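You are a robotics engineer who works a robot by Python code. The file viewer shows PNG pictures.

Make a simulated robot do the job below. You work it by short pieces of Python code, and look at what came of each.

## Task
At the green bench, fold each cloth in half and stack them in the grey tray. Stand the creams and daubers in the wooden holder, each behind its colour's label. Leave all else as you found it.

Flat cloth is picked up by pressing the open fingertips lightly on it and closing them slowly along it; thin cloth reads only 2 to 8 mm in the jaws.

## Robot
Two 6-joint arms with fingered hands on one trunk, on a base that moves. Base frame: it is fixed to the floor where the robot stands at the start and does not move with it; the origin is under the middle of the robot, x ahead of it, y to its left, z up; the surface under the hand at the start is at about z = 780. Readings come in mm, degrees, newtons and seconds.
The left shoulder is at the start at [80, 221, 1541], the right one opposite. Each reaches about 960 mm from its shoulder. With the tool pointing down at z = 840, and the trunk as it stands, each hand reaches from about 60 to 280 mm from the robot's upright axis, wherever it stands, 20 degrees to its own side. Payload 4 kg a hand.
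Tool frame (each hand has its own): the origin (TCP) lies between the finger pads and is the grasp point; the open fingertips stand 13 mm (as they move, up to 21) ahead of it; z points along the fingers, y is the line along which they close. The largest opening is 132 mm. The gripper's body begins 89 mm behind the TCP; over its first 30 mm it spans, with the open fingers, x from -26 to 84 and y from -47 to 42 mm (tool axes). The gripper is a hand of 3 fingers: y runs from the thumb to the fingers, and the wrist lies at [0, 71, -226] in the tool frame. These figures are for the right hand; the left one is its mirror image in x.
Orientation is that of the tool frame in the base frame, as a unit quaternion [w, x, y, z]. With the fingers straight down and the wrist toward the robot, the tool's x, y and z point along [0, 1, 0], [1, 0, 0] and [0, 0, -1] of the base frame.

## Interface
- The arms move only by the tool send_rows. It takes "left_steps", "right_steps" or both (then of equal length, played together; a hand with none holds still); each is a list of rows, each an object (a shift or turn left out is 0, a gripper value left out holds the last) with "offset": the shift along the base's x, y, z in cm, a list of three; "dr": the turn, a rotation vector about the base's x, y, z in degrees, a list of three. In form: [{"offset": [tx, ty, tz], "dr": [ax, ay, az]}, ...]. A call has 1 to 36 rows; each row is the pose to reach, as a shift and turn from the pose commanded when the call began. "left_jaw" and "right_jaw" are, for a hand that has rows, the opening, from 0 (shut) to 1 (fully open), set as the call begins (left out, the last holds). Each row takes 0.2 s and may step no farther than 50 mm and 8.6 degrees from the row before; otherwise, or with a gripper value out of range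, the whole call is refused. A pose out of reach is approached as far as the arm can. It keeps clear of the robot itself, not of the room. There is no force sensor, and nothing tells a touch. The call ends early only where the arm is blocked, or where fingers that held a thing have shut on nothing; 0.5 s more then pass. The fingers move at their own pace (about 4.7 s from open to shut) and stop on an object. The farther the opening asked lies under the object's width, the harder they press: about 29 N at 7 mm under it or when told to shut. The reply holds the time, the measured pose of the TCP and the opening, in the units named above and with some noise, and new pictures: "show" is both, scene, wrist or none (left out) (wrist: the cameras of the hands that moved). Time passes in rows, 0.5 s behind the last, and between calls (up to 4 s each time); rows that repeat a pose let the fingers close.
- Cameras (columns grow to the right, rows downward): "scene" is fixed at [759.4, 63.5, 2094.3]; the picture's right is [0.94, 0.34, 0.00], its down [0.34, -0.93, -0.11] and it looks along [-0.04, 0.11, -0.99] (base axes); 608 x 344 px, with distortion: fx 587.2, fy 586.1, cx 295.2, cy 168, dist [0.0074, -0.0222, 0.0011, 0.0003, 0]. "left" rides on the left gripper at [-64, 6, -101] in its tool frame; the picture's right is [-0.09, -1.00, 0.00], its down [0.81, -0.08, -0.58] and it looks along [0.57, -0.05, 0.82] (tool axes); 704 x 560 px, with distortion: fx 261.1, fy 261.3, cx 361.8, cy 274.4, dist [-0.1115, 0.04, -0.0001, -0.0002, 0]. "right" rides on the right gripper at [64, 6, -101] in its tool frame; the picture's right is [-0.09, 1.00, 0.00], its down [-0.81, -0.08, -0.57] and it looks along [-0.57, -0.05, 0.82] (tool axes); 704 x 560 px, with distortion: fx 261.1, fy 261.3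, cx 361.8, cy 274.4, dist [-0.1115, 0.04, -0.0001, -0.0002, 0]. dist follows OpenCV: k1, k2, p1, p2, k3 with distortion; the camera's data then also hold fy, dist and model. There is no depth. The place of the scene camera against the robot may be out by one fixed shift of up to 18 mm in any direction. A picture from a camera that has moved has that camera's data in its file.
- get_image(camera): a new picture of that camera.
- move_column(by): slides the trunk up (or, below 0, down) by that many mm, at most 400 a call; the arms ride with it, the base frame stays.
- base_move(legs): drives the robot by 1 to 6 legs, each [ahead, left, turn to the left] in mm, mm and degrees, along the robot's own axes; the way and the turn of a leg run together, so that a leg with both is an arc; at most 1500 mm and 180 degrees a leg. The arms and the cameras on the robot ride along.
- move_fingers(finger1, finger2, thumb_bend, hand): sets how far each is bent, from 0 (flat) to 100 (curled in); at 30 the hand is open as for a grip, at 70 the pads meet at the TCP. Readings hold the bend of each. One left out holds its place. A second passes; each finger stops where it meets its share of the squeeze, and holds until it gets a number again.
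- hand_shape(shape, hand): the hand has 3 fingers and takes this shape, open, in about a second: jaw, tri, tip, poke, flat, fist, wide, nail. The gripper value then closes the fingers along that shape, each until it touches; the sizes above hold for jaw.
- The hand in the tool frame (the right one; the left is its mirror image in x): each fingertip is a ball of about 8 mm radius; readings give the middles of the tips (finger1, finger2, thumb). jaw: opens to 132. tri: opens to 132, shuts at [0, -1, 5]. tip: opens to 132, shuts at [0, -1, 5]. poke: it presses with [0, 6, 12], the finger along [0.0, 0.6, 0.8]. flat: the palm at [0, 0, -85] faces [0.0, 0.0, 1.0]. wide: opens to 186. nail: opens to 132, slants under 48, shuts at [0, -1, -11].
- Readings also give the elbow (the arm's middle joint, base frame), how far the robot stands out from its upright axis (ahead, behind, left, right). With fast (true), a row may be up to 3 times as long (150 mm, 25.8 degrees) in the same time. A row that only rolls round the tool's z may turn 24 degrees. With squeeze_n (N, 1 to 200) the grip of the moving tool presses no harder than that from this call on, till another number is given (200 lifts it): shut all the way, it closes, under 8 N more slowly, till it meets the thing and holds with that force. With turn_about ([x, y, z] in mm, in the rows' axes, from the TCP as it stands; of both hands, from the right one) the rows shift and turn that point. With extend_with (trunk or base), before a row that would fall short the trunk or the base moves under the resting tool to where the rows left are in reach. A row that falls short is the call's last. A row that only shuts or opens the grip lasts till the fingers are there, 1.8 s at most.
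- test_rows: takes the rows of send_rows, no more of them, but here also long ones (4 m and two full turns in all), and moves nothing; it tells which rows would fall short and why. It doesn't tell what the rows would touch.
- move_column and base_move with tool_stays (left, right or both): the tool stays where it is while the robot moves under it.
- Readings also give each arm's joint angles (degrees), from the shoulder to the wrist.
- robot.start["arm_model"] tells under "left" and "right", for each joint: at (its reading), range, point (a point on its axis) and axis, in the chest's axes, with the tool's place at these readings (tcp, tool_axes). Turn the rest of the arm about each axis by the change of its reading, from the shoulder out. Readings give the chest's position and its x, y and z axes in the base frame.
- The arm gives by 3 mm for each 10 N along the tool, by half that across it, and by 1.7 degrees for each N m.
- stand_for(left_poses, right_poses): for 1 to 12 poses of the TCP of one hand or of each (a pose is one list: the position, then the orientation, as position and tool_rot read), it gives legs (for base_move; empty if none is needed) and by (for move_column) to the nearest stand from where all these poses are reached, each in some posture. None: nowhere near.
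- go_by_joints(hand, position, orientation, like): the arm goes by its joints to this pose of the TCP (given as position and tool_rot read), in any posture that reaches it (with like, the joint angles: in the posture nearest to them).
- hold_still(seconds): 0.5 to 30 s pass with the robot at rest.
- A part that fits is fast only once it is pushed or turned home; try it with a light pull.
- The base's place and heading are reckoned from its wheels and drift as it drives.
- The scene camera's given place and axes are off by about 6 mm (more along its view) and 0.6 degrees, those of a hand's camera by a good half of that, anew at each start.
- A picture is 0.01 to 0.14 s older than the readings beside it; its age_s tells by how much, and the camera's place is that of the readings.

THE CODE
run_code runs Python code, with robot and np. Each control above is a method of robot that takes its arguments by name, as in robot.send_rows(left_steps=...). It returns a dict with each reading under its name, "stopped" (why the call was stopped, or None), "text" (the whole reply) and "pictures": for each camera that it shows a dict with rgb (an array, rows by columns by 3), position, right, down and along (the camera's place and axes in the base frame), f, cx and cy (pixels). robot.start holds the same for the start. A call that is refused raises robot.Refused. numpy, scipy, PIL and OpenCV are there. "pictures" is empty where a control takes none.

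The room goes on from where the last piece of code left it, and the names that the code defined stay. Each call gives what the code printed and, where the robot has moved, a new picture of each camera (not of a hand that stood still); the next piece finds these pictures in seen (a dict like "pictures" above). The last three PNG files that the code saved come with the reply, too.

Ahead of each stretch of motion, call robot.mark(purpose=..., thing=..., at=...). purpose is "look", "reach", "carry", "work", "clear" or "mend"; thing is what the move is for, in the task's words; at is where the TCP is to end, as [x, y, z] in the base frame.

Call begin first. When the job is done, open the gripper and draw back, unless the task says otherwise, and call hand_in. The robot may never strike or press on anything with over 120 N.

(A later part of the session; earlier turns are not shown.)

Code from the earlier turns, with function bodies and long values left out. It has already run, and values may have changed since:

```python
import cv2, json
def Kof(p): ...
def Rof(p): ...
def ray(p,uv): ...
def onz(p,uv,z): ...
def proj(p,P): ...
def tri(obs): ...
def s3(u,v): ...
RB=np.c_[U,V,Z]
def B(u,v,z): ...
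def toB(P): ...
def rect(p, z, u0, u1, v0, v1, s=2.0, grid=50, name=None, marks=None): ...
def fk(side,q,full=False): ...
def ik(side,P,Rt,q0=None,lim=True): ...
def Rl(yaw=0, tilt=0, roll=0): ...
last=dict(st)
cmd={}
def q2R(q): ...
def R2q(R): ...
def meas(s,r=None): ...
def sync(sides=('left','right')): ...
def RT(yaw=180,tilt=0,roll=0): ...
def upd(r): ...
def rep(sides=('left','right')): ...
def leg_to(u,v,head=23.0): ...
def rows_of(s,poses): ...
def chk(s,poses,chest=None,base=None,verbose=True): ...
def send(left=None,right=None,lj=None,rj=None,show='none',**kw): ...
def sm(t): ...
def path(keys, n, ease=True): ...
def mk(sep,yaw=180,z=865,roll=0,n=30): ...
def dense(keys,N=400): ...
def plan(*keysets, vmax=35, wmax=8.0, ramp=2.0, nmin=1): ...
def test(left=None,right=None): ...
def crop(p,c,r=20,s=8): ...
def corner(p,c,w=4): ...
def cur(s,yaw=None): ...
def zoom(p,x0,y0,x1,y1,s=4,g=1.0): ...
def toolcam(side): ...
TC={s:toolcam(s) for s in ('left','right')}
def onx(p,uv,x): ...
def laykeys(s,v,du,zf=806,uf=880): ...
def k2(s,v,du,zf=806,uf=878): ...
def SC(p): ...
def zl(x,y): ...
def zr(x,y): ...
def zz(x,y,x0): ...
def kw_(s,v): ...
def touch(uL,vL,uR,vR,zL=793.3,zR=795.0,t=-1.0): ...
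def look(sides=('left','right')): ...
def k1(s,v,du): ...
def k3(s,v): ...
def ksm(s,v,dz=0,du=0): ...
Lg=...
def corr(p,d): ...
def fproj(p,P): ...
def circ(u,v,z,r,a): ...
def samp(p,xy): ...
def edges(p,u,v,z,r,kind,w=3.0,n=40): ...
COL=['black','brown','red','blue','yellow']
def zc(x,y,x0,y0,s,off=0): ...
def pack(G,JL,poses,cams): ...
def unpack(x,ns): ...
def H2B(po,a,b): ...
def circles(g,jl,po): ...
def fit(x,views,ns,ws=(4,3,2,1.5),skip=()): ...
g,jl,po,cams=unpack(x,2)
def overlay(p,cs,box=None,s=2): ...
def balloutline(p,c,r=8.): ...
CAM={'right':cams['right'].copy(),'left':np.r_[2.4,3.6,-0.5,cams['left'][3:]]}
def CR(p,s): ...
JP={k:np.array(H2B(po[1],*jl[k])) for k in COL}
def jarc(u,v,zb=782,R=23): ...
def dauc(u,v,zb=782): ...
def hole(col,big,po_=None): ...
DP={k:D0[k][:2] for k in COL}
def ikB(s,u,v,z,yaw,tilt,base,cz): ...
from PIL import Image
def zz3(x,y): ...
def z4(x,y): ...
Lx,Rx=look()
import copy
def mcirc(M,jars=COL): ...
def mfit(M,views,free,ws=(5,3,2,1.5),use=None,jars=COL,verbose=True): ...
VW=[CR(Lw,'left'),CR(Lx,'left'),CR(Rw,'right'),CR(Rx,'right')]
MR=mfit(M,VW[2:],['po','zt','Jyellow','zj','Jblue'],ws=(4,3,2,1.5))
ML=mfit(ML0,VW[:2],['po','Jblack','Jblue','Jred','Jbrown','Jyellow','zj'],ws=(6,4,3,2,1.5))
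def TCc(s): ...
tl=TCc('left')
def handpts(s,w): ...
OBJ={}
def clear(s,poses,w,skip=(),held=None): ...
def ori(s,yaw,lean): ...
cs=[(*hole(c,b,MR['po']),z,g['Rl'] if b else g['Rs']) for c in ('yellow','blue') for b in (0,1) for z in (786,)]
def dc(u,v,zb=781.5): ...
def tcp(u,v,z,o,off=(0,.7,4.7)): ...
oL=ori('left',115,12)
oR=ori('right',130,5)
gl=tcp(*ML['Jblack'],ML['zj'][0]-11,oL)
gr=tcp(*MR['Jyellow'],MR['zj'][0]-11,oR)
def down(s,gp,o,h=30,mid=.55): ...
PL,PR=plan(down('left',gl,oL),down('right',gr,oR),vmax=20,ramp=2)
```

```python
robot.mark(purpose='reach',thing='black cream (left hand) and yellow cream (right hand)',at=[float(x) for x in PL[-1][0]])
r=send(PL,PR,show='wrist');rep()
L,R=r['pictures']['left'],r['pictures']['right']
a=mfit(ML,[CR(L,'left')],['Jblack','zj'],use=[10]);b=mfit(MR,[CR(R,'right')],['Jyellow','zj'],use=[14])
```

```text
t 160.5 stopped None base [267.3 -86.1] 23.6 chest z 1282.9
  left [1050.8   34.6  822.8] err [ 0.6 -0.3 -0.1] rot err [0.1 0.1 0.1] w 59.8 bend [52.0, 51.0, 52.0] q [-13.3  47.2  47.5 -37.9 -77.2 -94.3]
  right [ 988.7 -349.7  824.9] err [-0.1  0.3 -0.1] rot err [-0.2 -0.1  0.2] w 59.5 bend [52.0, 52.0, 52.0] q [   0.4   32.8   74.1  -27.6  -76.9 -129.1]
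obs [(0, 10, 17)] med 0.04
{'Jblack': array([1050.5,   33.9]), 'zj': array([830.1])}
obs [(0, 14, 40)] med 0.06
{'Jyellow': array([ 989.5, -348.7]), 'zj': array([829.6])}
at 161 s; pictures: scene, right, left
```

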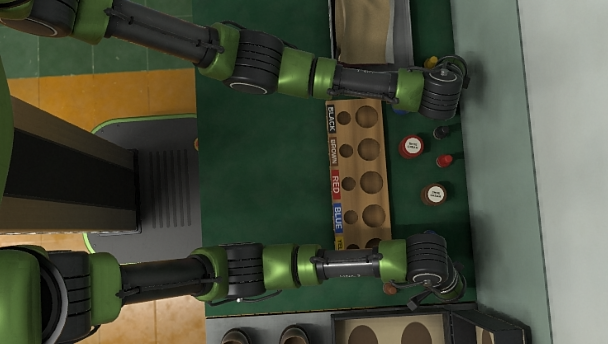

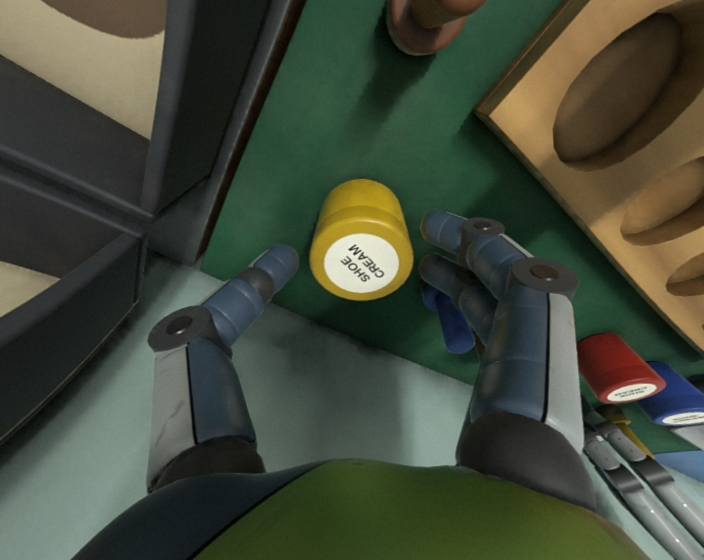

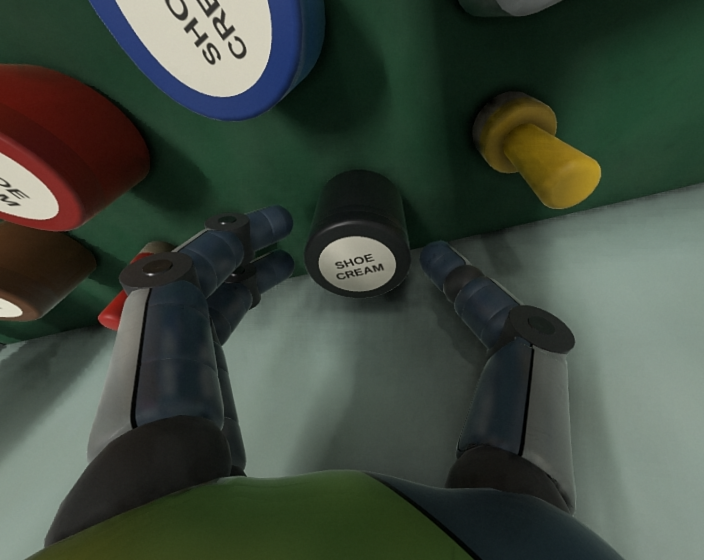

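```python
r=send([cmd['left']],[cmd['right']],lj=0,rj=0,squeeze_n=12);rep();print(last['left_fingertips'],last['right_fingertips'])
def carry(s,tgt,o,zc,zh,t0=.25):
    c=np.array(cur(s,o[0]));t=np.array(tgt[:2]);d=t-c[:2]
    return [(0,*c),(t0,*(c[:2]+d*.02),c[2]+(zc-c[2])*.72,*c[3:]),(.5,*(c[:2]+d*.42),zc,*((c[3:]+o)/2)),(.8,*(c[:2]+d*.95),zh+(zc-zh)*.55,*o),(1,*t,zh,*o)]
if 38<last['left_width']<50 and 38<last['right_width']<50:
    hl=tcp(*hole('black',1,ML['po']),0,oL);hr=tcp(*hole('yellow',1,MR['po']),0,oR)
    PL,PR=plan(carry('left',hl,oL,897,856),carry('right',hr,oR,872,858),vmax=32,ramp=2)
    chk('left',PL);chk('right',PR)
    clear('left',PL,44,skip=('Jblack',),held=(23,42));clear('right',PR,44,skip=('Jyellow',),held=(23,44))
    print([toB(p[0]).round() for p in PL]);print(test(PL,PR))
```

```text
t 162.1 stopped None base [267.4 -86.1] 23.6 chest z 1282.8
  left [1050.8   34.6  822.3] err [ 0.6 -0.3 -0.6] rot err [0.1 0.1 0.1] w 40.2 bend [58.0, 58.0, 57.0] q [-13.3  47.2  47.5 -37.9 -77.2 -94.2]
  right [ 988.7 -350.1  824.3] err [-0.2 -0.1 -0.7] rot err [-0.2 -0.1  0.2] w 40.9 bend [58.0, 58.0, 58.0] q [   0.4   32.8   74.1  -27.6  -76.9 -129.2]
[[-12.0, 27.7, 4.5], [12.2, 28.2, 6.2], [-0.2, -29.0, 4.5]] [[12.0, 28.3, 5.4], [-12.5, 28.2, 4.1], [0.1, -29.6, 4.1]]
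left n 10 maxstep 31.4 0.0 ikerr 0.0 qmin [ -21.4   21.2   47.5  -40.  -102.3 -106. ] qmax [-13.1  47.7  97.9 -36.8 -77.3 -94.9] end [ -21.4   21.2   97.4  -39.9 -100.6 -103.1]
right n 10 maxstep 21.7 0.0 ikerr 0.0 qmin [  -6.1   18.8   73.2  -30.1  -92.7 -132.2] qmax [   0.3   34.2  102.3  -27.3  -77.2 -129. ] end [  -6.1   18.8  102.2  -30.1  -92.3 -130.6]
left clear {'wall': 17, 'held-Jblue': 18, 'Dblack': 21, 'Jblue': 31, 'Dyellow': 33}
right clear {'box': 21, 'Dblue': 28, 'held-Dbrown': 34, 'lid': 35, 'holder': 38}
[array([1050.,   35.,  831.]), array([1049.,   35.,  854.]), array([1040.,   33.,  883.]), array([1011.,   27.,  893.]), array([981.,  22., 897.]), array([950.,  16., 895.]), array([920.,  10., 890.]), array([890.,   4., 882.]), array([877.,   2., 864.]), array([876.,   1., 856.])]
True
at 162 s; pictures: scene, right, left
```

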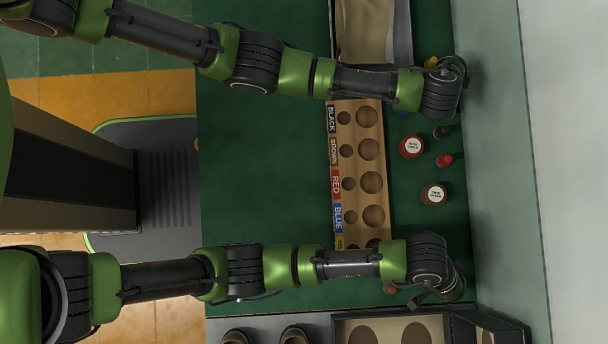

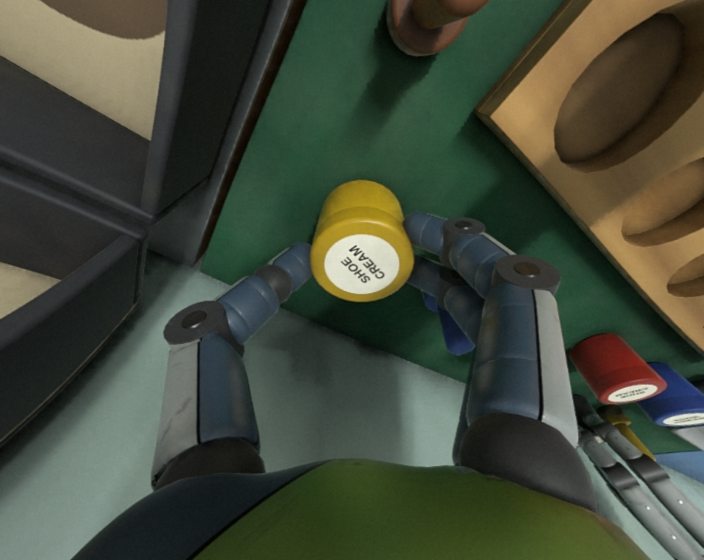

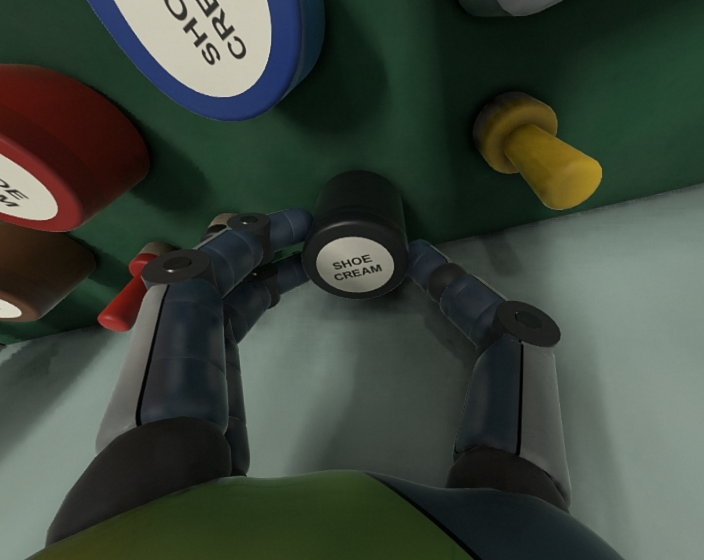

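```python
robot.mark(purpose='carry',thing='black cream (left hand) and yellow cream (right hand)',at=[float(x) for x in B(hl[0],hl[1],832)])
r=send(PL,PR,show='wrist');rep()
L,R=r['pictures']['left'],r['pictures']['right']
def held(M,s,p,col):
    N=copy.deepcopy(M);P,R_=meas(s);q=toB(P+R_@np.array([0,.7,4.7]));N['J'+col]=q[:2].copy();N['zj']=np.array([q[2]+11]);return N
a=mfit(held(ML,'left',L,'black'),[CR(L,'left')],['po','zt','Jblack','zj'],jars=['black']);print(hole('black',1,a['po']))
b=mfit(held(MR,'right',R,'yellow'),[CR(R,'right')],['po','zt','Jyellow','zj'],jars=['yellow']);print(hole('yellow',1,b['po']))
Image.fromarray(np.hstack([overlay(CR(L,'left'),mcirc(a,['black'])+[(*a['Jblack'],a['zj'][0]-49,22)],(60,0,480,330),1.9),overlay(CR(R,'right'),mcirc(b,['yellow'])+[(*b['Jyellow'],b['zj'][0]-49,22)],(260,0,680,330),1.9)])).save('a.png')
```

```text
t 164.9 stopped None base [267.3 -86.1] 23.6 chest z 1282.8
  left [875.7   1.2 855.6] err [ 0.1 -0.1 -0.4] rot err [0.1 0.1 0.1] w 40.2 bend [58.0, 58.0, 57.0] q [ -21.8   21.    97.8  -40.2 -101.1 -103.1]
  right [ 876.6 -298.2  857.4] err [-0.5 -0.3 -0.6] rot err [-0.2 -0.1  0.2] w 40.9 bend [58.0, 58.0, 58.0] q [  -6.    18.2  103.1  -30.1  -92.3 -130.9]
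obs [(0, 0, 17), (0, 1, 40), (0, 2, 21), (0, 3, 40), (0, 4, 18), (0, 5, 40), (0, 6, 26), (0, 7, 40), (0, 8, 25)] med 0.18
{'po': array([ 874.5, -146.6,   -0.3]), 'zt': array([804.]), 'Jblack': array([876.3,   0.2]), 'zj': array([862.])}
[875.4   0.5]
obs [(0, 0, 15), (0, 1, 40), (0, 2, 12), (0, 3, 40), (0, 5, 25), (0, 7, 34), (0, 8, 19), (0, 9, 40), (0, 10, 40)] med 0.14
{'po': array([ 876.6, -149.8,   -0.3]), 'zt': array([804.8]), 'Jyellow': array([ 877. , -297.1]), 'zj': array([863.1])}
[ 875.8 -296.9]
at 165 s; pictures: scene, right, left, a.png
```

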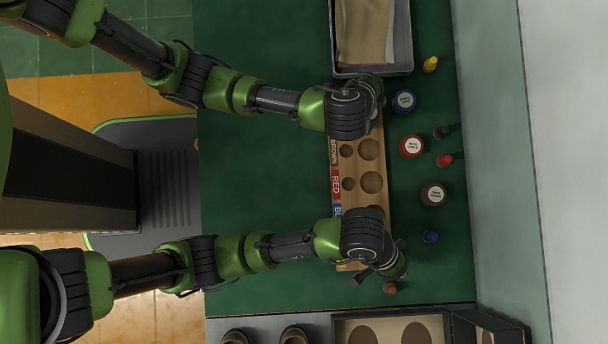

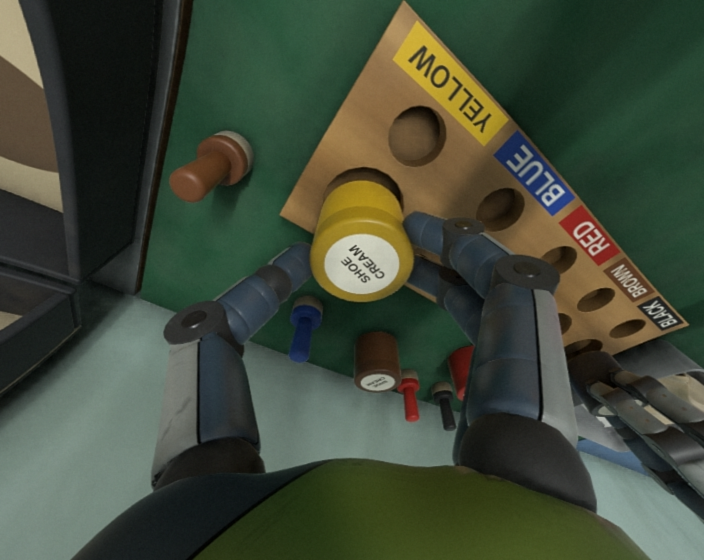

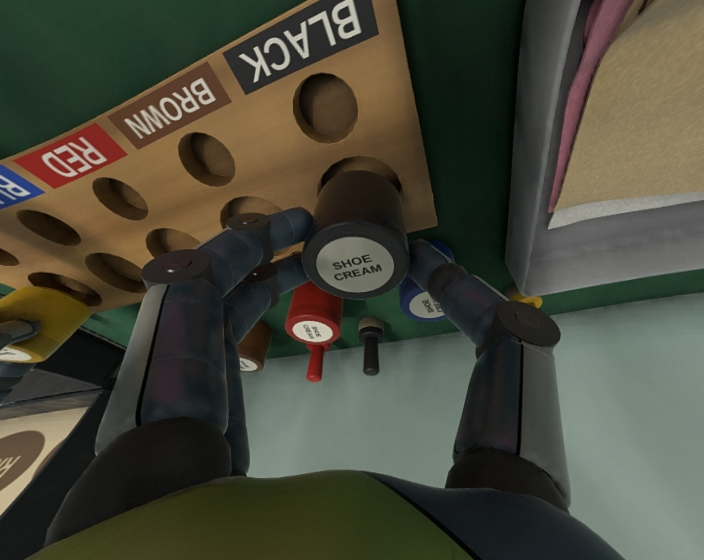

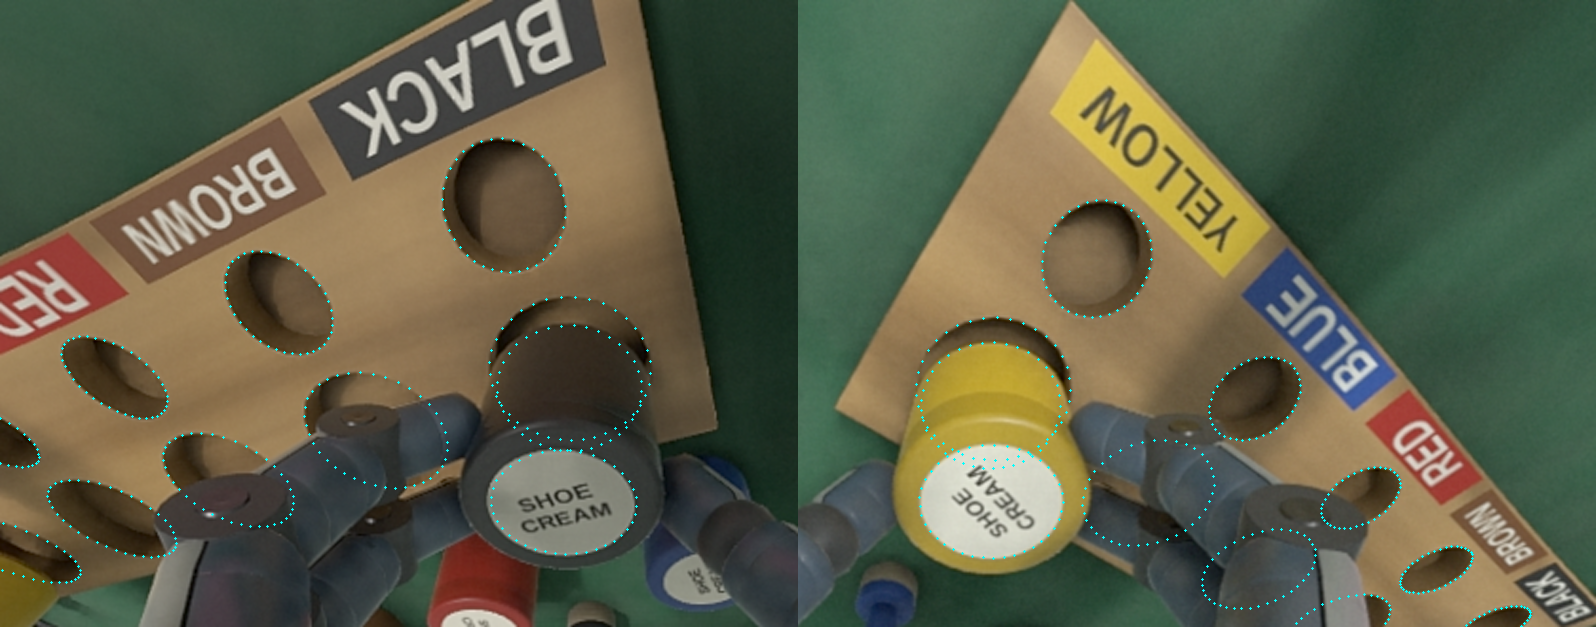

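```python
def insert(s,d,zf,n=5):
    P,R_=cmd[s];p=toB(P);fr={5:(.15,.45,.75,.94,1),4:(.2,.6,.9,1),6:(.1,.35,.6,.82,.95,1)}[n]
    return [(B(p[0]+d[0]*min(1,.7+i),p[1]+d[1]*min(1,.7+i),p[2]+(zf-p[2])*f),R_) for i,f in enumerate(fr)]
PL=insert('left',hole('black',1,a['po'])-a['Jblack'],832);PR=insert('right',hole('yellow',1,b['po'])-b['Jyellow'],834)
r=send(PL,PR,show='wrist');rep();print(last['left_fingertips'],last['right_fingertips'])
L,R=r['pictures']['left'],r['pictures']['right']
ML['po']=a['po'];MR['po']=b['po'];ML['zt']=a['zt'];MR['zt']=b['zt']
a2=mfit(held(ML,'left',L,'black'),[CR(L,'left')],['po','zt','Jblack','zj'],jars=['black']);print(hole('black',1,a2['po']))
b2=mfit(held(MR,'right',R,'yellow'),[CR(R,'right')],['po','zt','Jyellow','zj'],jars=['yellow']);print(hole('yellow',1,b2['po']))
```

```text
t 166.2 stopped None base [267.3 -86.1] 23.6 chest z 1282.8
  left [875.2   1.4 832.3] err [ 0.5 -0.2  0.3] rot err [0.1 0.1 0.1] w 40.2 bend [58.0, 58.0, 57.0] q [ -21.8   19.7   95.7  -39.9  -98.4 -100.8]
  right [ 876.  -297.8  833.7] err [ 0.  -0.1 -0.3] rot err [-0.2 -0.1  0.2] w 40.9 bend [58.0, 58.0, 58.0] q [  -6.1   16.7  101.   -30.1  -89.2 -129.1]
[[-12.0, 27.7, 4.5], [12.7, 28.0, 4.9], [-0.2, -29.0, 4.5]] [[12.0, 28.3, 5.4], [-12.5, 28.2, 4.1], [0.1, -29.6, 4.1]]
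obs [(0, 1, 40), (0, 3, 40), (0, 4, 16), (0, 5, 40), (0, 6, 33), (0, 7, 23)] med 0.19
{'po': array([ 874.4, -146.7,   -0.4]), 'zt': array([803.9]), 'Jblack': array([875.8,   0.4]), 'zj': array([838.7])}
[875.4   0.4]
obs [(0, 0, 16), (0, 1, 40), (0, 2, 16), (0, 3, 40), (0, 5, 29), (0, 7, 30), (0, 8, 18), (0, 9, 40), (0, 10, 40)] med 0.17
{'po': array([ 876.6, -150. ,   -0.3]), 'zt': array([805.]), 'Jyellow': array([ 876.3, -296.9]), 'zj': array([839.7])}
[ 875.8 -297.1]
at 166 s; pictures: scene, right, left
```

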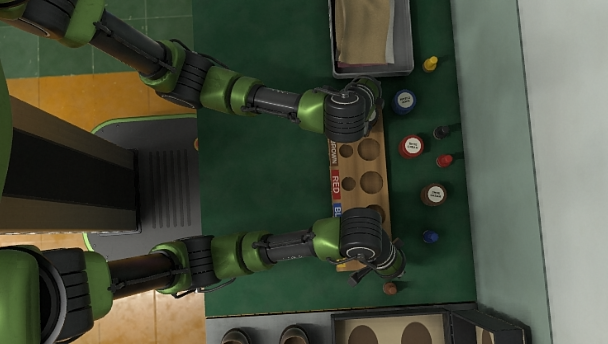

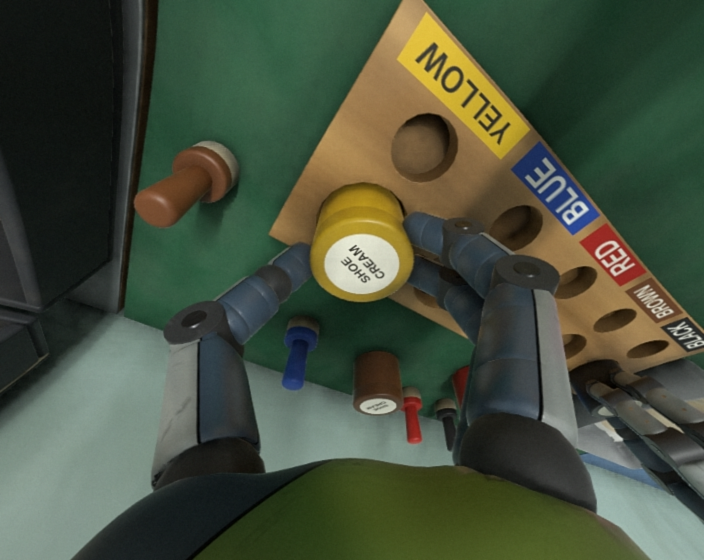

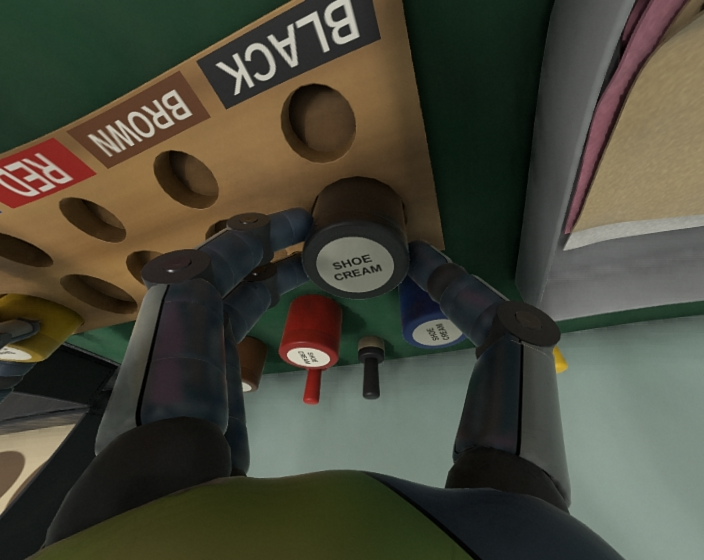

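```python
from scipy.optimize import minimize
AA=np.linspace(0,2*np.pi,36,endpoint=False)
DS=dict(r0=12.6,r1=13.3,h1=20.,r2=6.9,r3=7.8,H=58.)
def dparts(u,v,zb,D=None,ax=(0,0)):
    D=D or DS
    C=lambda h,r: circ(u+ax[0]*h,v+ax[1]*h,zb+h,r,AA)
    return [np.vstack([C(0,D['r0']-1),C(2,D['r0']),C(10,D['r0'])]),np.vstack([C(10,D['r1']),C(D['h1']-1.2,D['r1']),C(D['h1'],D['r1']-1.2)]),np.vstack([C(D['h1'],D['r2']),C(D['H']-2,D['r3']),C(D['H'],D['r3']-1.8)])]
def doutline(p,parts):
    Hs=[cv2.convexHull(fproj(p,P).astype(np.float32))[:,0] for P in parts];X=[];Nn=[];Wt=[]
    for i,h in enumerate(Hs):
        cen=h.mean(0)
        for a,b in zip(h,np.roll(h,-1,0)):
            l=np.linalg.norm(b-a)
            if l<1e-3: continue
            n=np.array([b[1]-a[1],a[0]-b[0]])/l;n*=np.sign(n@((a+b)/2-cen));m=max(1,int(l/1.5))
            for t in (np.arange(m)+.5)/m:
                x=a+(b-a)*t
                if all(cv2.pointPolygonTest(o,(float(x[0]),float(x[1])),True)<.3 for j,o in enumerate(Hs) if j!=i): X.append(x);Nn.append(n);Wt.append(l/m)
    return np.array(X),np.array(Nn),np.array(Wt)
def dscore(p,parts,d=1.0):
    X,Nn,W=doutline(p,parts);a=samp(p,(X+Nn*d)[:,None])[:,0];b=samp(p,(X-Nn*d)[:,None])[:,0]
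    a=np.sqrt(np.clip(a,0,None));b=np.sqrt(np.clip(b,0,None))
    return (np.minimum(np.linalg.norm(a-b,axis=1),4)*W).sum()/W.sum()
def dfit(views,u,v,zb=781.,rng=4,freez=False):
    f=lambda x,d: -sum(dscore(p,dparts(x[0],x[1],x[2] if freez else zb),d) for p in views)
    G_=[(u+a,v+b,zb) for a in np.arange(-rng,rng+.1,2) for b in np.arange(-rng,rng+.1,2)]
    x=np.array(min(G_,key=lambda x:f(x,2.)))[:3 if freez else 2]
    for d in (2.,1.):
        x=minimize(f,x,args=(d,),method='Nelder-Mead',options=dict(xatol=.1,fatol=1e-3,initial_simplex=np.vstack([x,x+np.eye(len(x))*1.2]))).x
    print('dauber',x.round(1),'score',round(-f(x,1.)/len(views),2));return x
def dshow(p,u,v,zb=781.,s=6,m=12,ax=(0,0)):
    X,_,_=doutline(p,dparts(u,v,zb,ax=ax));c=(X.min(0)+X.max(0))/2;h=60
    x0=int(np.clip(c[0]-h,0,704-2*h));y0=int(np.clip(c[1]-h,0,560-2*h));o=zoom(p,x0,y0,x0+2*h,y0+2*h,s,.65).copy()
    for q in ((X-[x0,y0]+.5)*s-.5)[::2]: cv2.circle(o,(int(round(q[0])),int(round(q[1]))),1,(0,255,255),-1)
    return o
Ly,Ry=CR(L,'left'),CR(R,'right')
xb=dfit([VW[2],VW[3],Ry],904,-382);xu=dfit([VW[2],VW[3],Ry],998.5,-276);xk=dfit([Ly],1040,-44);xy_=dfit([VW[0],VW[1]],1030,113)
Image.fromarray(np.vstack([np.hstack([dshow(Ry,*xb,s=4),dshow(VW[3],*xb,s=4),dshow(Ry,*xu,s=4)]),np.hstack([dshow(VW[3],*xu,s=4),dshow(Ly,*xk,s=4),dshow(VW[1],*xy_,s=4)])])).save('a.png')
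```

```text
dauber [ 900.9 -382. ] score 1.79
dauber [1000.3 -273.5] score 1.67
dauber [1045.1  -47.7] score 3.06
dauber [1031.   113.1] score 2.55
at 166 s; pictures: a.png
```

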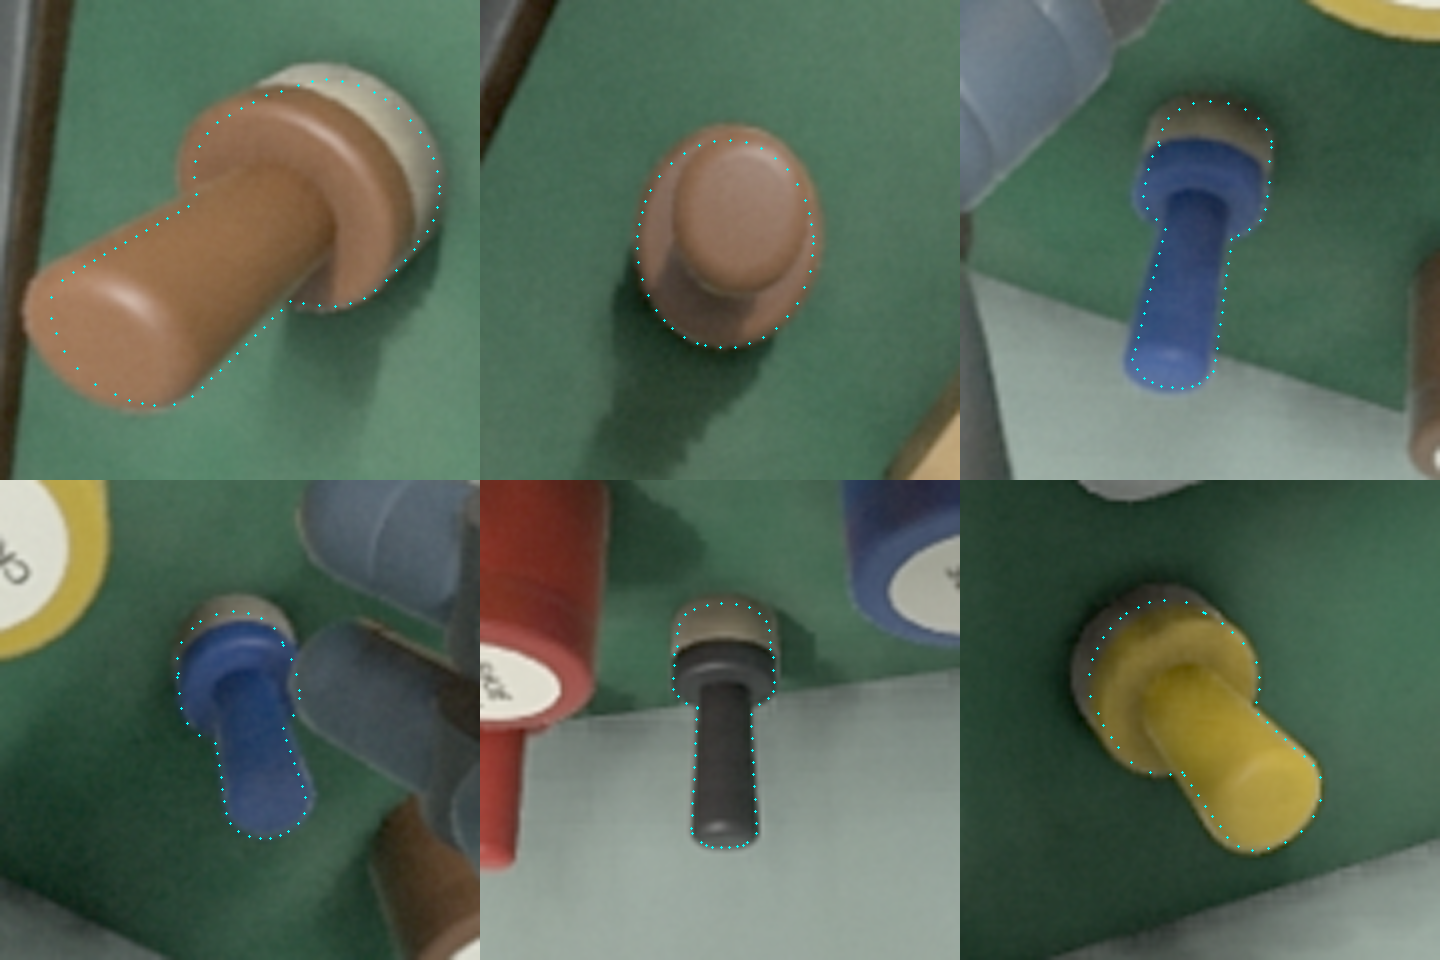

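```python
keys=list(DS)
vb=[VW[2],VW[3],Ry,CR(seen['right'],'right')][:3]
def fs(x,d):
    D=dict(zip(keys,x[:6]))
    return -(sum(dscore(p,dparts(x[6],x[7],x[12],D),d) for p in vb)+sum(dscore(p,dparts(x[8],x[9],x[12],D),d) for p in vb)+sum(dscore(p,dparts(x[10],x[11],x[12]-1,D),d) for p in VW[:2]))
x=np.array([13.8,14.2,20,7.5,8.4,60,901,-382.5,998.5,-275,1029,113,780.5])
for d in (1.5,1.0):
    x=minimize(fs,x,args=(d,),method='Powell',options=dict(xtol=.05,ftol=1e-3,maxfev=500,direc=np.eye(13)*.5),bounds=[(a-2.5,a+2.5) for a in x]).x;print(x.round(2),fs(x,d))
DS.update(zip(keys,x[:6]));zb=x[12]
Image.fromarray(np.vstack([np.hstack([dshow(Ry,*x[6:8],zb,s=4),dshow(VW[3],*x[6:8],zb,s=4),dshow(Ry,*x[8:10],zb,s=4)]),np.hstack([dshow(VW[3],*x[8:10],zb,s=4),dshow(VW[0],*x[10:12],zb-1,s=4),dshow(VW[1],*x[10:12],zb-1,s=4)])])).save('a.png')
```

```text
[  14.1   14.    22.2    6.8    8.5   60.   900.1 -382.5  997.8 -275.6 1029.9  112.   781.2] -25.184734
[  14.1   14.1   21.7    7.4    8.6   59.7  900.2 -382.4  997.7 -275.5 1029.5  111.8  781.6] -22.205822
at 166 s; pictures: a.png
```

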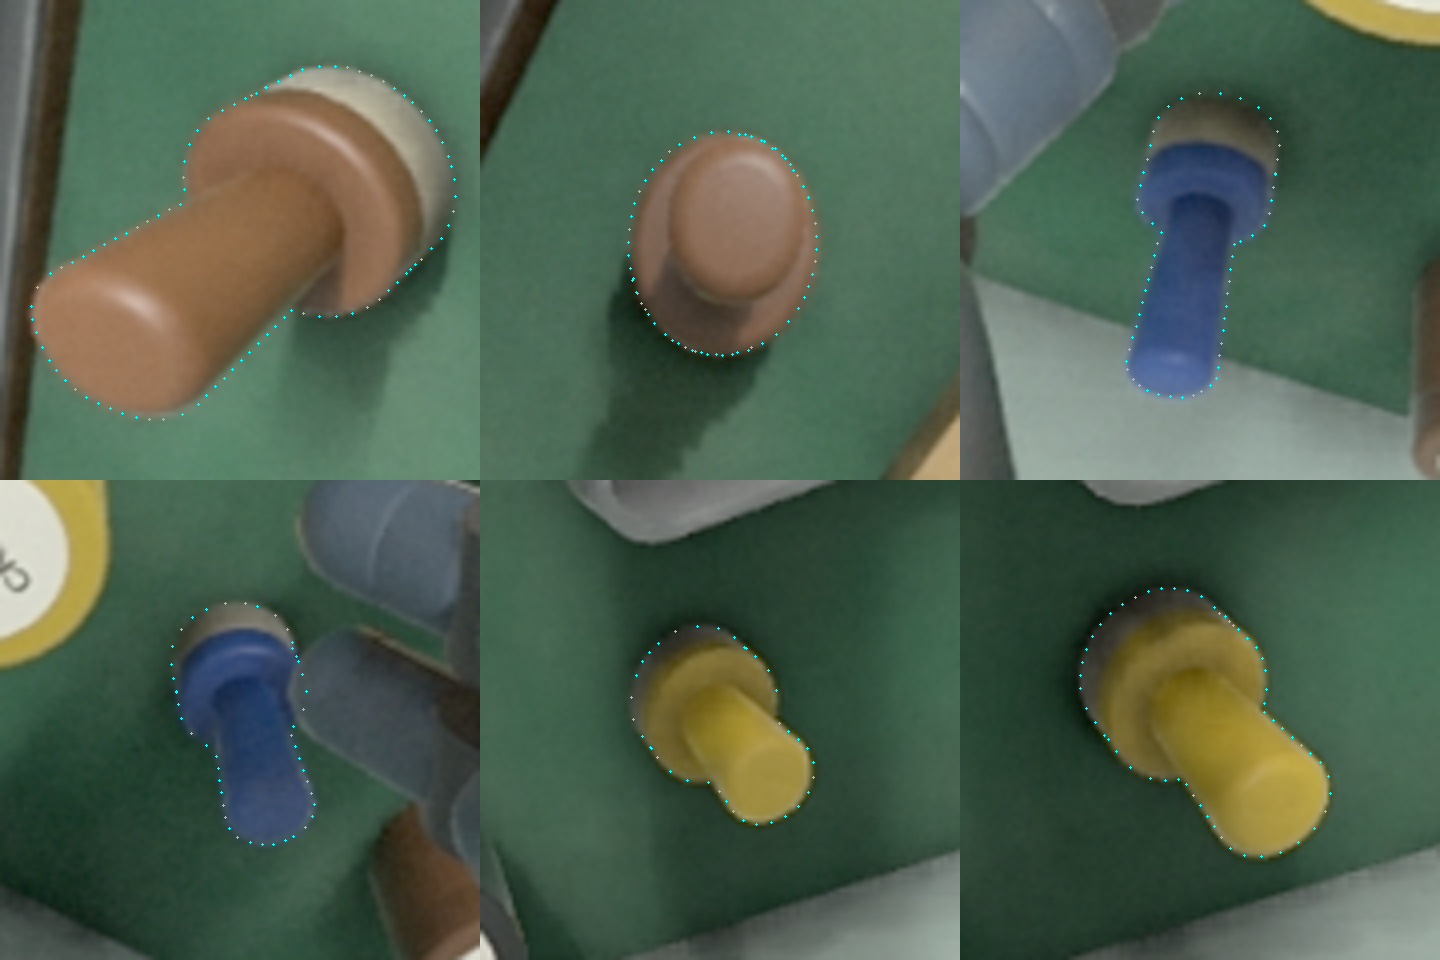

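```python
xk=dfit([Ly],1040,-44,zb=780.6)
xk2=dfit([VW[0]],1040,-44,zb=780.6)
DL={'yellow':x[10:12].copy(),'black':np.array([1040.,-44.5])};DR={'brown':x[6:8].copy(),'blue':x[8:10].copy()}
print(dfit([Ry],1043,-110,zb=781.5),dfit([Ly],1041,-108,zb=780.6))
for k in COL: OBJ['D'+k][2:]=[8.4,841]
def seat(kind,col):
    h=(hole(col,kind=='J',ML['po'])+hole(col,kind=='J',MR['po']))/2;OBJ[kind+col][:2]=h;OBJ[kind+col][3]+=9
seat('J','black');seat('J','yellow')
OFFD=(0,2.3,4.7)
oL=ori('left',125,8);oR=ori('right',135,4)
gl=tcp(*DL['black'],827,oL,OFFD);gr=tcp(*DR['blue'],828,oR,OFFD)
hl=tcp(*hole('black',0,ML['po']),836,oL,OFFD);hr=tcp(*hole('blue',0,MR['po']),837,oR,OFFD)
for s,p_,o,k in (('left',gl,oL,'Dblack'),('right',gr,oR,'Dblue'),('left',hl,oL,'Dblack'),('right',hr,oR,'Dblue')):
    clear(s,[(B(*p_),RT(*o))],32,skip=(k,))
up=np.array([0,0,35])
TL=[(B(*q),RT(*oL)) for q in (gl+up,gl,gl+up*2,hl+up,hl)];TR=[(B(*q),RT(*oR)) for q in (gr+up,gr,gr+up*2,hr+up,hr)]
chk('left',TL);chk('right',TR);print(test(TL,TR))
print({j['name'] if 'name' in j else i:j['range'] for i,j in enumerate(robot.start['arm_model']['left']['joints'])} if isinstance(robot.start['arm_model']['left'].get('joints'),list) else robot.start['arm_model']['left'])
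```

```text
dauber [1042.6  -46.3] score 3.12
dauber [1040.6  -45.6] score 1.65
dauber [1044.5 -108.7] score 2.68
dauber [1042.6 -111. ] score 3.07
[1044.5 -108.7] [1042.6 -111. ]
left clear {'Jred': 12, 'wall': 14, 'Dred': 17, 'Jblue': 68, 'Jbrown': 75}
right clear {'Jbrown': 35, 'wall': 47, 'holder': 51, 'Jyellow': 62, 'box': 67}
left clear {'Jblack': 13, 'holder': 21, 'tray': 63, 'Jblue': 89, 'Jred': 125}
right clear {'holder': 23, 'Jyellow': 23, 'Dbrown': 116, 'box': 119, 'Jbrown': 141}
left n 5 maxstep 221.7 11.0 ikerr 0.0 qmin [ -22.7   14.4   38.1  -38.4 -103.5 -116.1] qmax [-19.3  53.  108.1 -36.2 -74.6 -98. ] end [ -22.7   14.4  105.   -37.7  -99.2 -112.6]
right n 5 maxstep 182.0 5.1 ikerr 0.0 qmin [ -16.1   12.9   68.9  -33.2  -99.5 -132. ] qmax [  -6.5   39.4  110.7  -28.4  -77.3 -127.3] end [ -16.1   12.9  107.6  -32.9  -94.8 -127.5]
True
{'at': [19.89, 33.9, 0.0, 41.44, -13.61, -112.96, -20.83], 'range': [[-107.0, 107.0], [-66.0, 124.0], [0.0, 0.0], [2.0, 147.0], [-164.0, 164.0], [-115.0, 115.0], [-172.0, 172.0]], 'point': [[74.7, 219.5, 104.2], [75.0, 219.5, 0.6], [134.3, 241.0, -92.6], [302.3, 301.7, -288.7], [393.0, 334.5, -352.8], [604.8, 411.1, -410.9], [560.0, 411.0, -464.7]], 'axis': [[-0.0032, -0.0008, 1.0], [0.3403, -0.9403, 0.0003], [0.0, 0.0, 0.0], [0.3403, -0.9403, 0.0003], [-0.9105, -0.3294, 0.2498], [0.2755, -0.934, -0.2275], [0.6391, 0.0011, 0.7691]], 'slides': [False, False, False, False, False, False, False], 'tcp': [535.1, 411.0, -636.8], 'tool_axes': [[-0.0021, 1.0, 0.0003], [1.0, 0.0021, 0.0048], [0.0048, 0.0003, -1.0]]}
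at 166 s; pictures: scene
```

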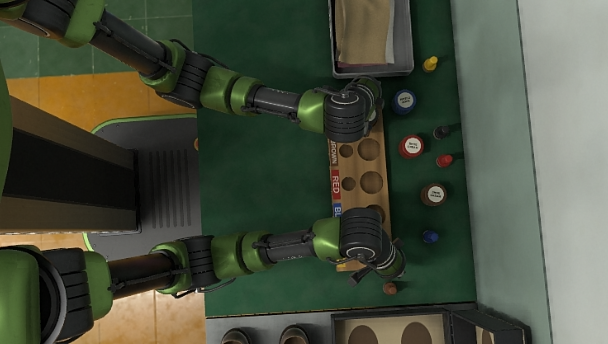

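```python
def leave(s,gp,o,zc=878,h=42,rise=30):
    c=np.array(cur(s,o[0]));t=np.array(gp[:2]);d=t-c[:2];o=np.array(o)
    return [(0,*c),(.2,*(c[:2]+d*.01),c[2]+rise,*c[3:]),(.5,*(c[:2]+d*.4),zc,*(c[3:]*.55+o*.45)),(1,*t,gp[2]+h,*o)]
DL['black']=np.array([1041,-45.5]);gl=tcp(*DL['black'],827,oL,OFFD)
PL,PR=plan(leave('left',gl,oL,zc=882),leave('right',gr,oR,zc=880),vmax=36,ramp=2)
PL=[cmd['left']]+PL;PR=[cmd['right']]+PR
chk('left',PL);chk('right',PR);clear('left',PL,54);clear('right',PR,54);print([toB(p[0]).round() for p in PL])
if test(PL,PR):
    robot.mark(purpose='reach',thing='black dauber (left hand) and blue dauber (right hand)',at=[float(x) for x in B(*gl)])
    r=send(PL,PR,lj=54/132,rj=54/132,show='wrist');rep()
    L,R=r['pictures']['left'],r['pictures']['right'];Lz_,Rz_=CR(L,'left'),CR(R,'right')
    DL['black']=dfit([Lz_],*DL['black'],zb=780.6);DR['blue']=dfit([Rz_],*DR['blue'],zb=781.5)
    Image.fromarray(np.hstack([dshow(Lz_,*DL['black'],780.6),dshow(Rz_,*DR['blue'],781.5)])).save('a.png')
```

```text
left n 9 maxstep 34.5 2.5 ikerr 0.0 qmin [ -21.4   19.9   45.1  -40.  -101.3 -106.7] qmax [ -19.3   52.9   97.3  -36.5  -80.2 -100.8] end [ -19.3   52.9   45.1  -36.6  -80.2 -102.3]
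right n 9 maxstep 25.1 1.1 ikerr 0.0 qmin [  -6.5   17.3   73.3  -30.1  -93.3 -132.1] qmax [  -6.1   38.   102.3  -28.6  -82.5 -128.8] end [  -6.5   38.    73.3  -28.6  -82.5 -130.2]
left clear {'Jblack': 4, 'holder': 12, 'wall': 13, 'Dblack': 30, 'Dred': 30}
right clear {'Jyellow': 3, 'holder': 15, 'Dblue': 31, 'Dbrown': 32, 'wall': 46}
[array([875.,   2., 832.]), array([875.,   2., 840.]), array([878.,   1., 865.]), array([909.,  -8., 878.]), array([942., -17., 882.]), array([976., -25., 882.]), array([1009.,  -34.,  880.]), array([1034.,  -41.,  876.]), array([1042.,  -43.,  874.])]
t 169.4 stopped None base [267.3 -86.1] 23.6 chest z 1282.8
  left [1041.9  -43.   873.4] err [ 0.1  0.2 -0.3] rot err [-0.1  0.1 -0. ] w 53.5 bend [54.0, 54.0, 53.0] q [ -19.5   51.7   47.9  -36.6  -81.5 -103. ]
  right [ 998.3 -277.8  874.5] err [-0.7 -0.4 -0.2] rot err [ 0.1 -0.1  0.1] w 53.9 bend [54.0, 54.0, 53.0] q [  -6.4   37.    75.5  -28.4  -83.2 -130.7]
dauber [1040.   -45.1] score 2.21
dauber [ 997.5 -275.6] score 2.88
at 169 s; pictures: scene, right, left, a.png
```

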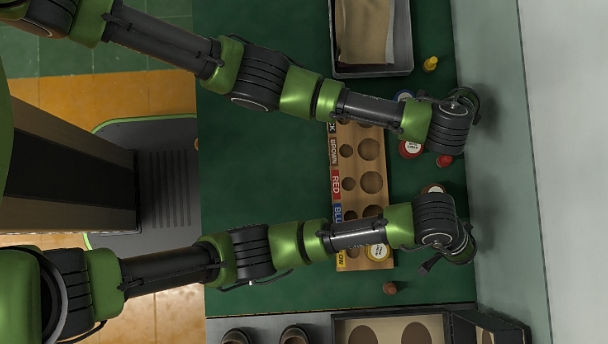

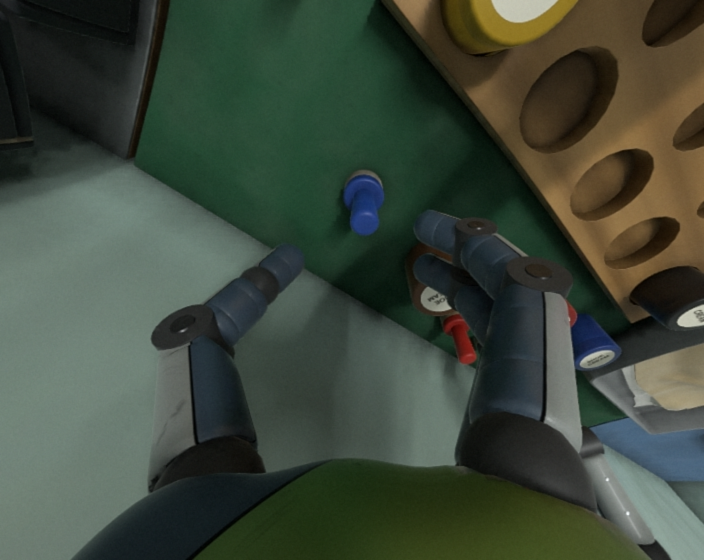

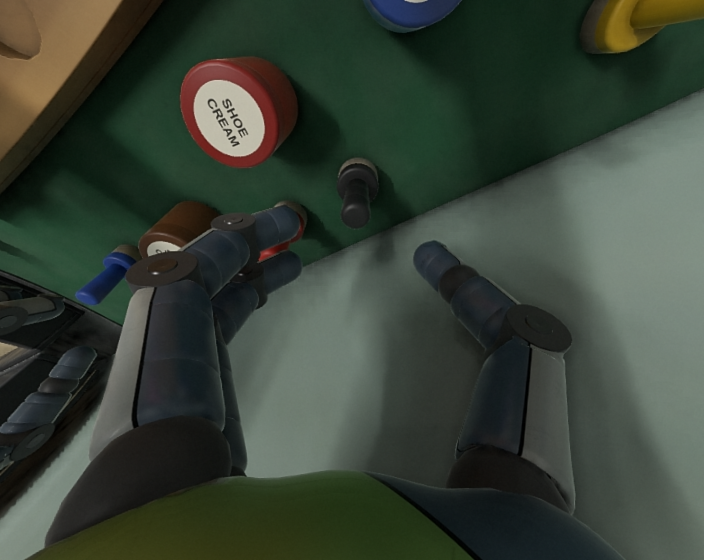

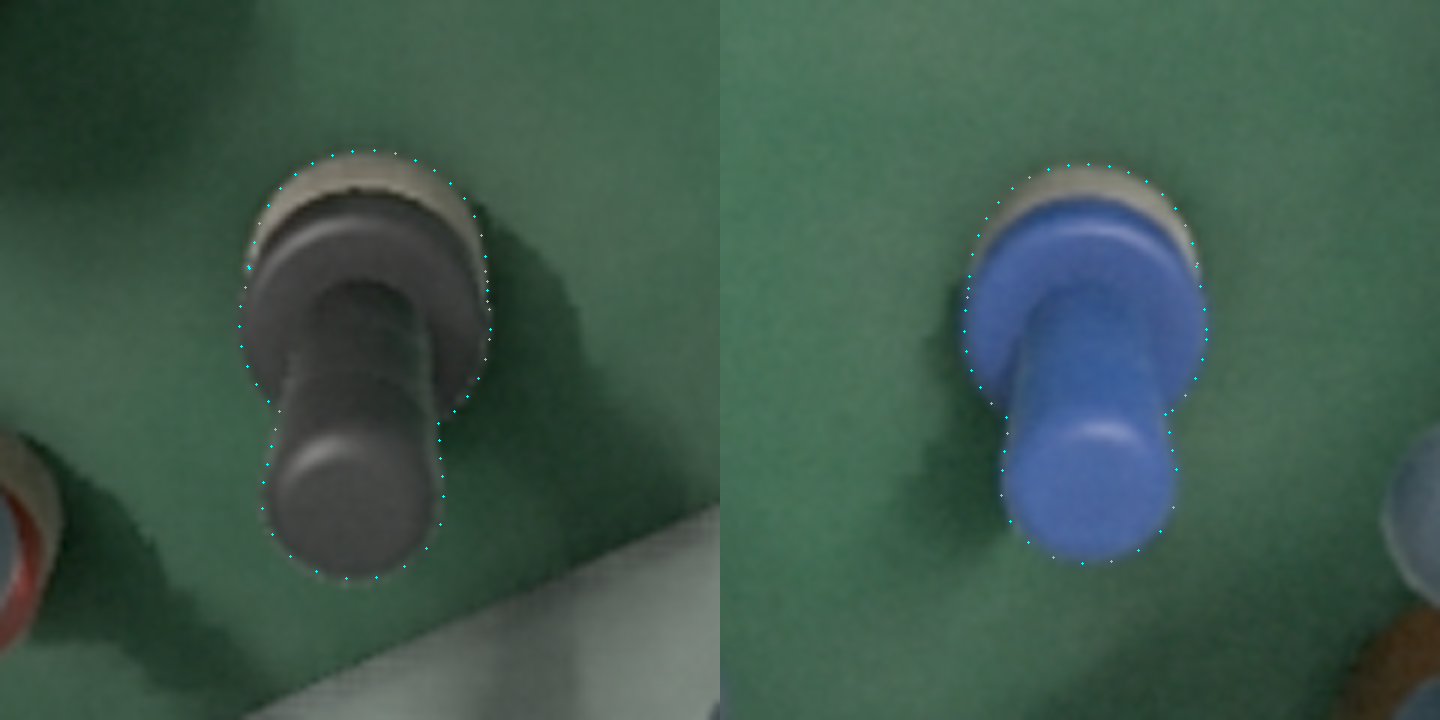

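```python
gl=tcp(*DL['black'],827,oL,OFFD);gr=tcp(*DR['blue'],828,oR,OFFD)
def dn(s,gp,n=5):
    p=toB(cmd[s][0]);return insert(s,gp[:2]-p[:2],gp[2],n)
PL,PR=dn('left',gl),dn('right',gr)
r=send(PL,PR,lj=24/132,rj=24/132,show='wrist');rep()
L,R=r['pictures']['left'],r['pictures']['right']
a=dfit([CR(L,'left')],*DL['black'],zb=780.6,rng=2);b=dfit([CR(R,'right')],*DR['blue'],zb=781.5,rng=2)
def intool(s,uv,z):
    P,R_=meas(s);return (R_.T@(B(uv[0],uv[1],z)-P)).round(1)
ia,ib=intool('left',a,827),intool('right',b,828);print(ia,ib)
if np.abs(ia[:2]-OFFD[:2]).max()<2 and np.abs(ib[:2]-OFFD[:2]).max()<2:
    r=send([cmd['left']],[cmd['right']],lj=0,rj=0,squeeze_n=9,show='wrist');rep();print(last['left_fingertips'],last['right_fingertips'])
    L,R=r['pictures']['left'],r['pictures']['right']
    Image.fromarray(np.hstack([dshow(CR(L,'left'),*a,780.6),dshow(CR(R,'right'),*b,781.5)])).save('a.png')
```

```text
t 171.1 stopped None base [267.4 -86.1] 23.6 chest z 1282.8
  left [1041.7  -43.2  831.2] err [ 0.9 -0.4 -0.5] rot err [-0.1 -0.  -0. ] w 22.8 bend [63.0, 63.0, 63.0] q [-19.5  51.6  41.  -37.5 -75.8 -98.6]
  right [ 998.2 -277.8  832.1] err [-0.7 -0.4 -0.6] rot err [ 0.1 -0.1  0.1] w 22.4 bend [63.0, 63.0, 63.0] q [  -6.4   35.3   71.2  -28.9  -78.  -127.8]
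dauber [1040.4  -45.3] score 2.79
dauber [ 997.7 -275.4] score 2.71
[-0.5  2.5  4.2] [-1.   2.1  4.2]
t 172.5 stopped None base [267.3 -86.1] 23.6 chest z 1282.8
  left [1041.5  -42.8  831.1] err [ 0.7 -0.  -0.6] rot err [-0.1 -0.  -0. ] w 5.6 bend [68.0, 69.0, 68.0] q [-19.5  51.5  41.1 -37.4 -75.9 -98.7]
  right [ 998.3 -277.9  832.3] err [-0.6 -0.4 -0.4] rot err [ 0.1 -0.1  0.1] w 7.7 bend [68.0, 70.0, 68.0] q [  -6.4   35.3   71.2  -28.9  -78.  -127.8]
[[-11.9, 12.4, 5.1], [11.9, 9.2, 4.9], [-0.7, -9.5, 3.7]] [[12.5, 12.2, 4.9], [-12.4, 10.1, 4.9], [0.7, -10.4, 3.5]]
at 173 s; pictures: scene, right, left, a.png
```

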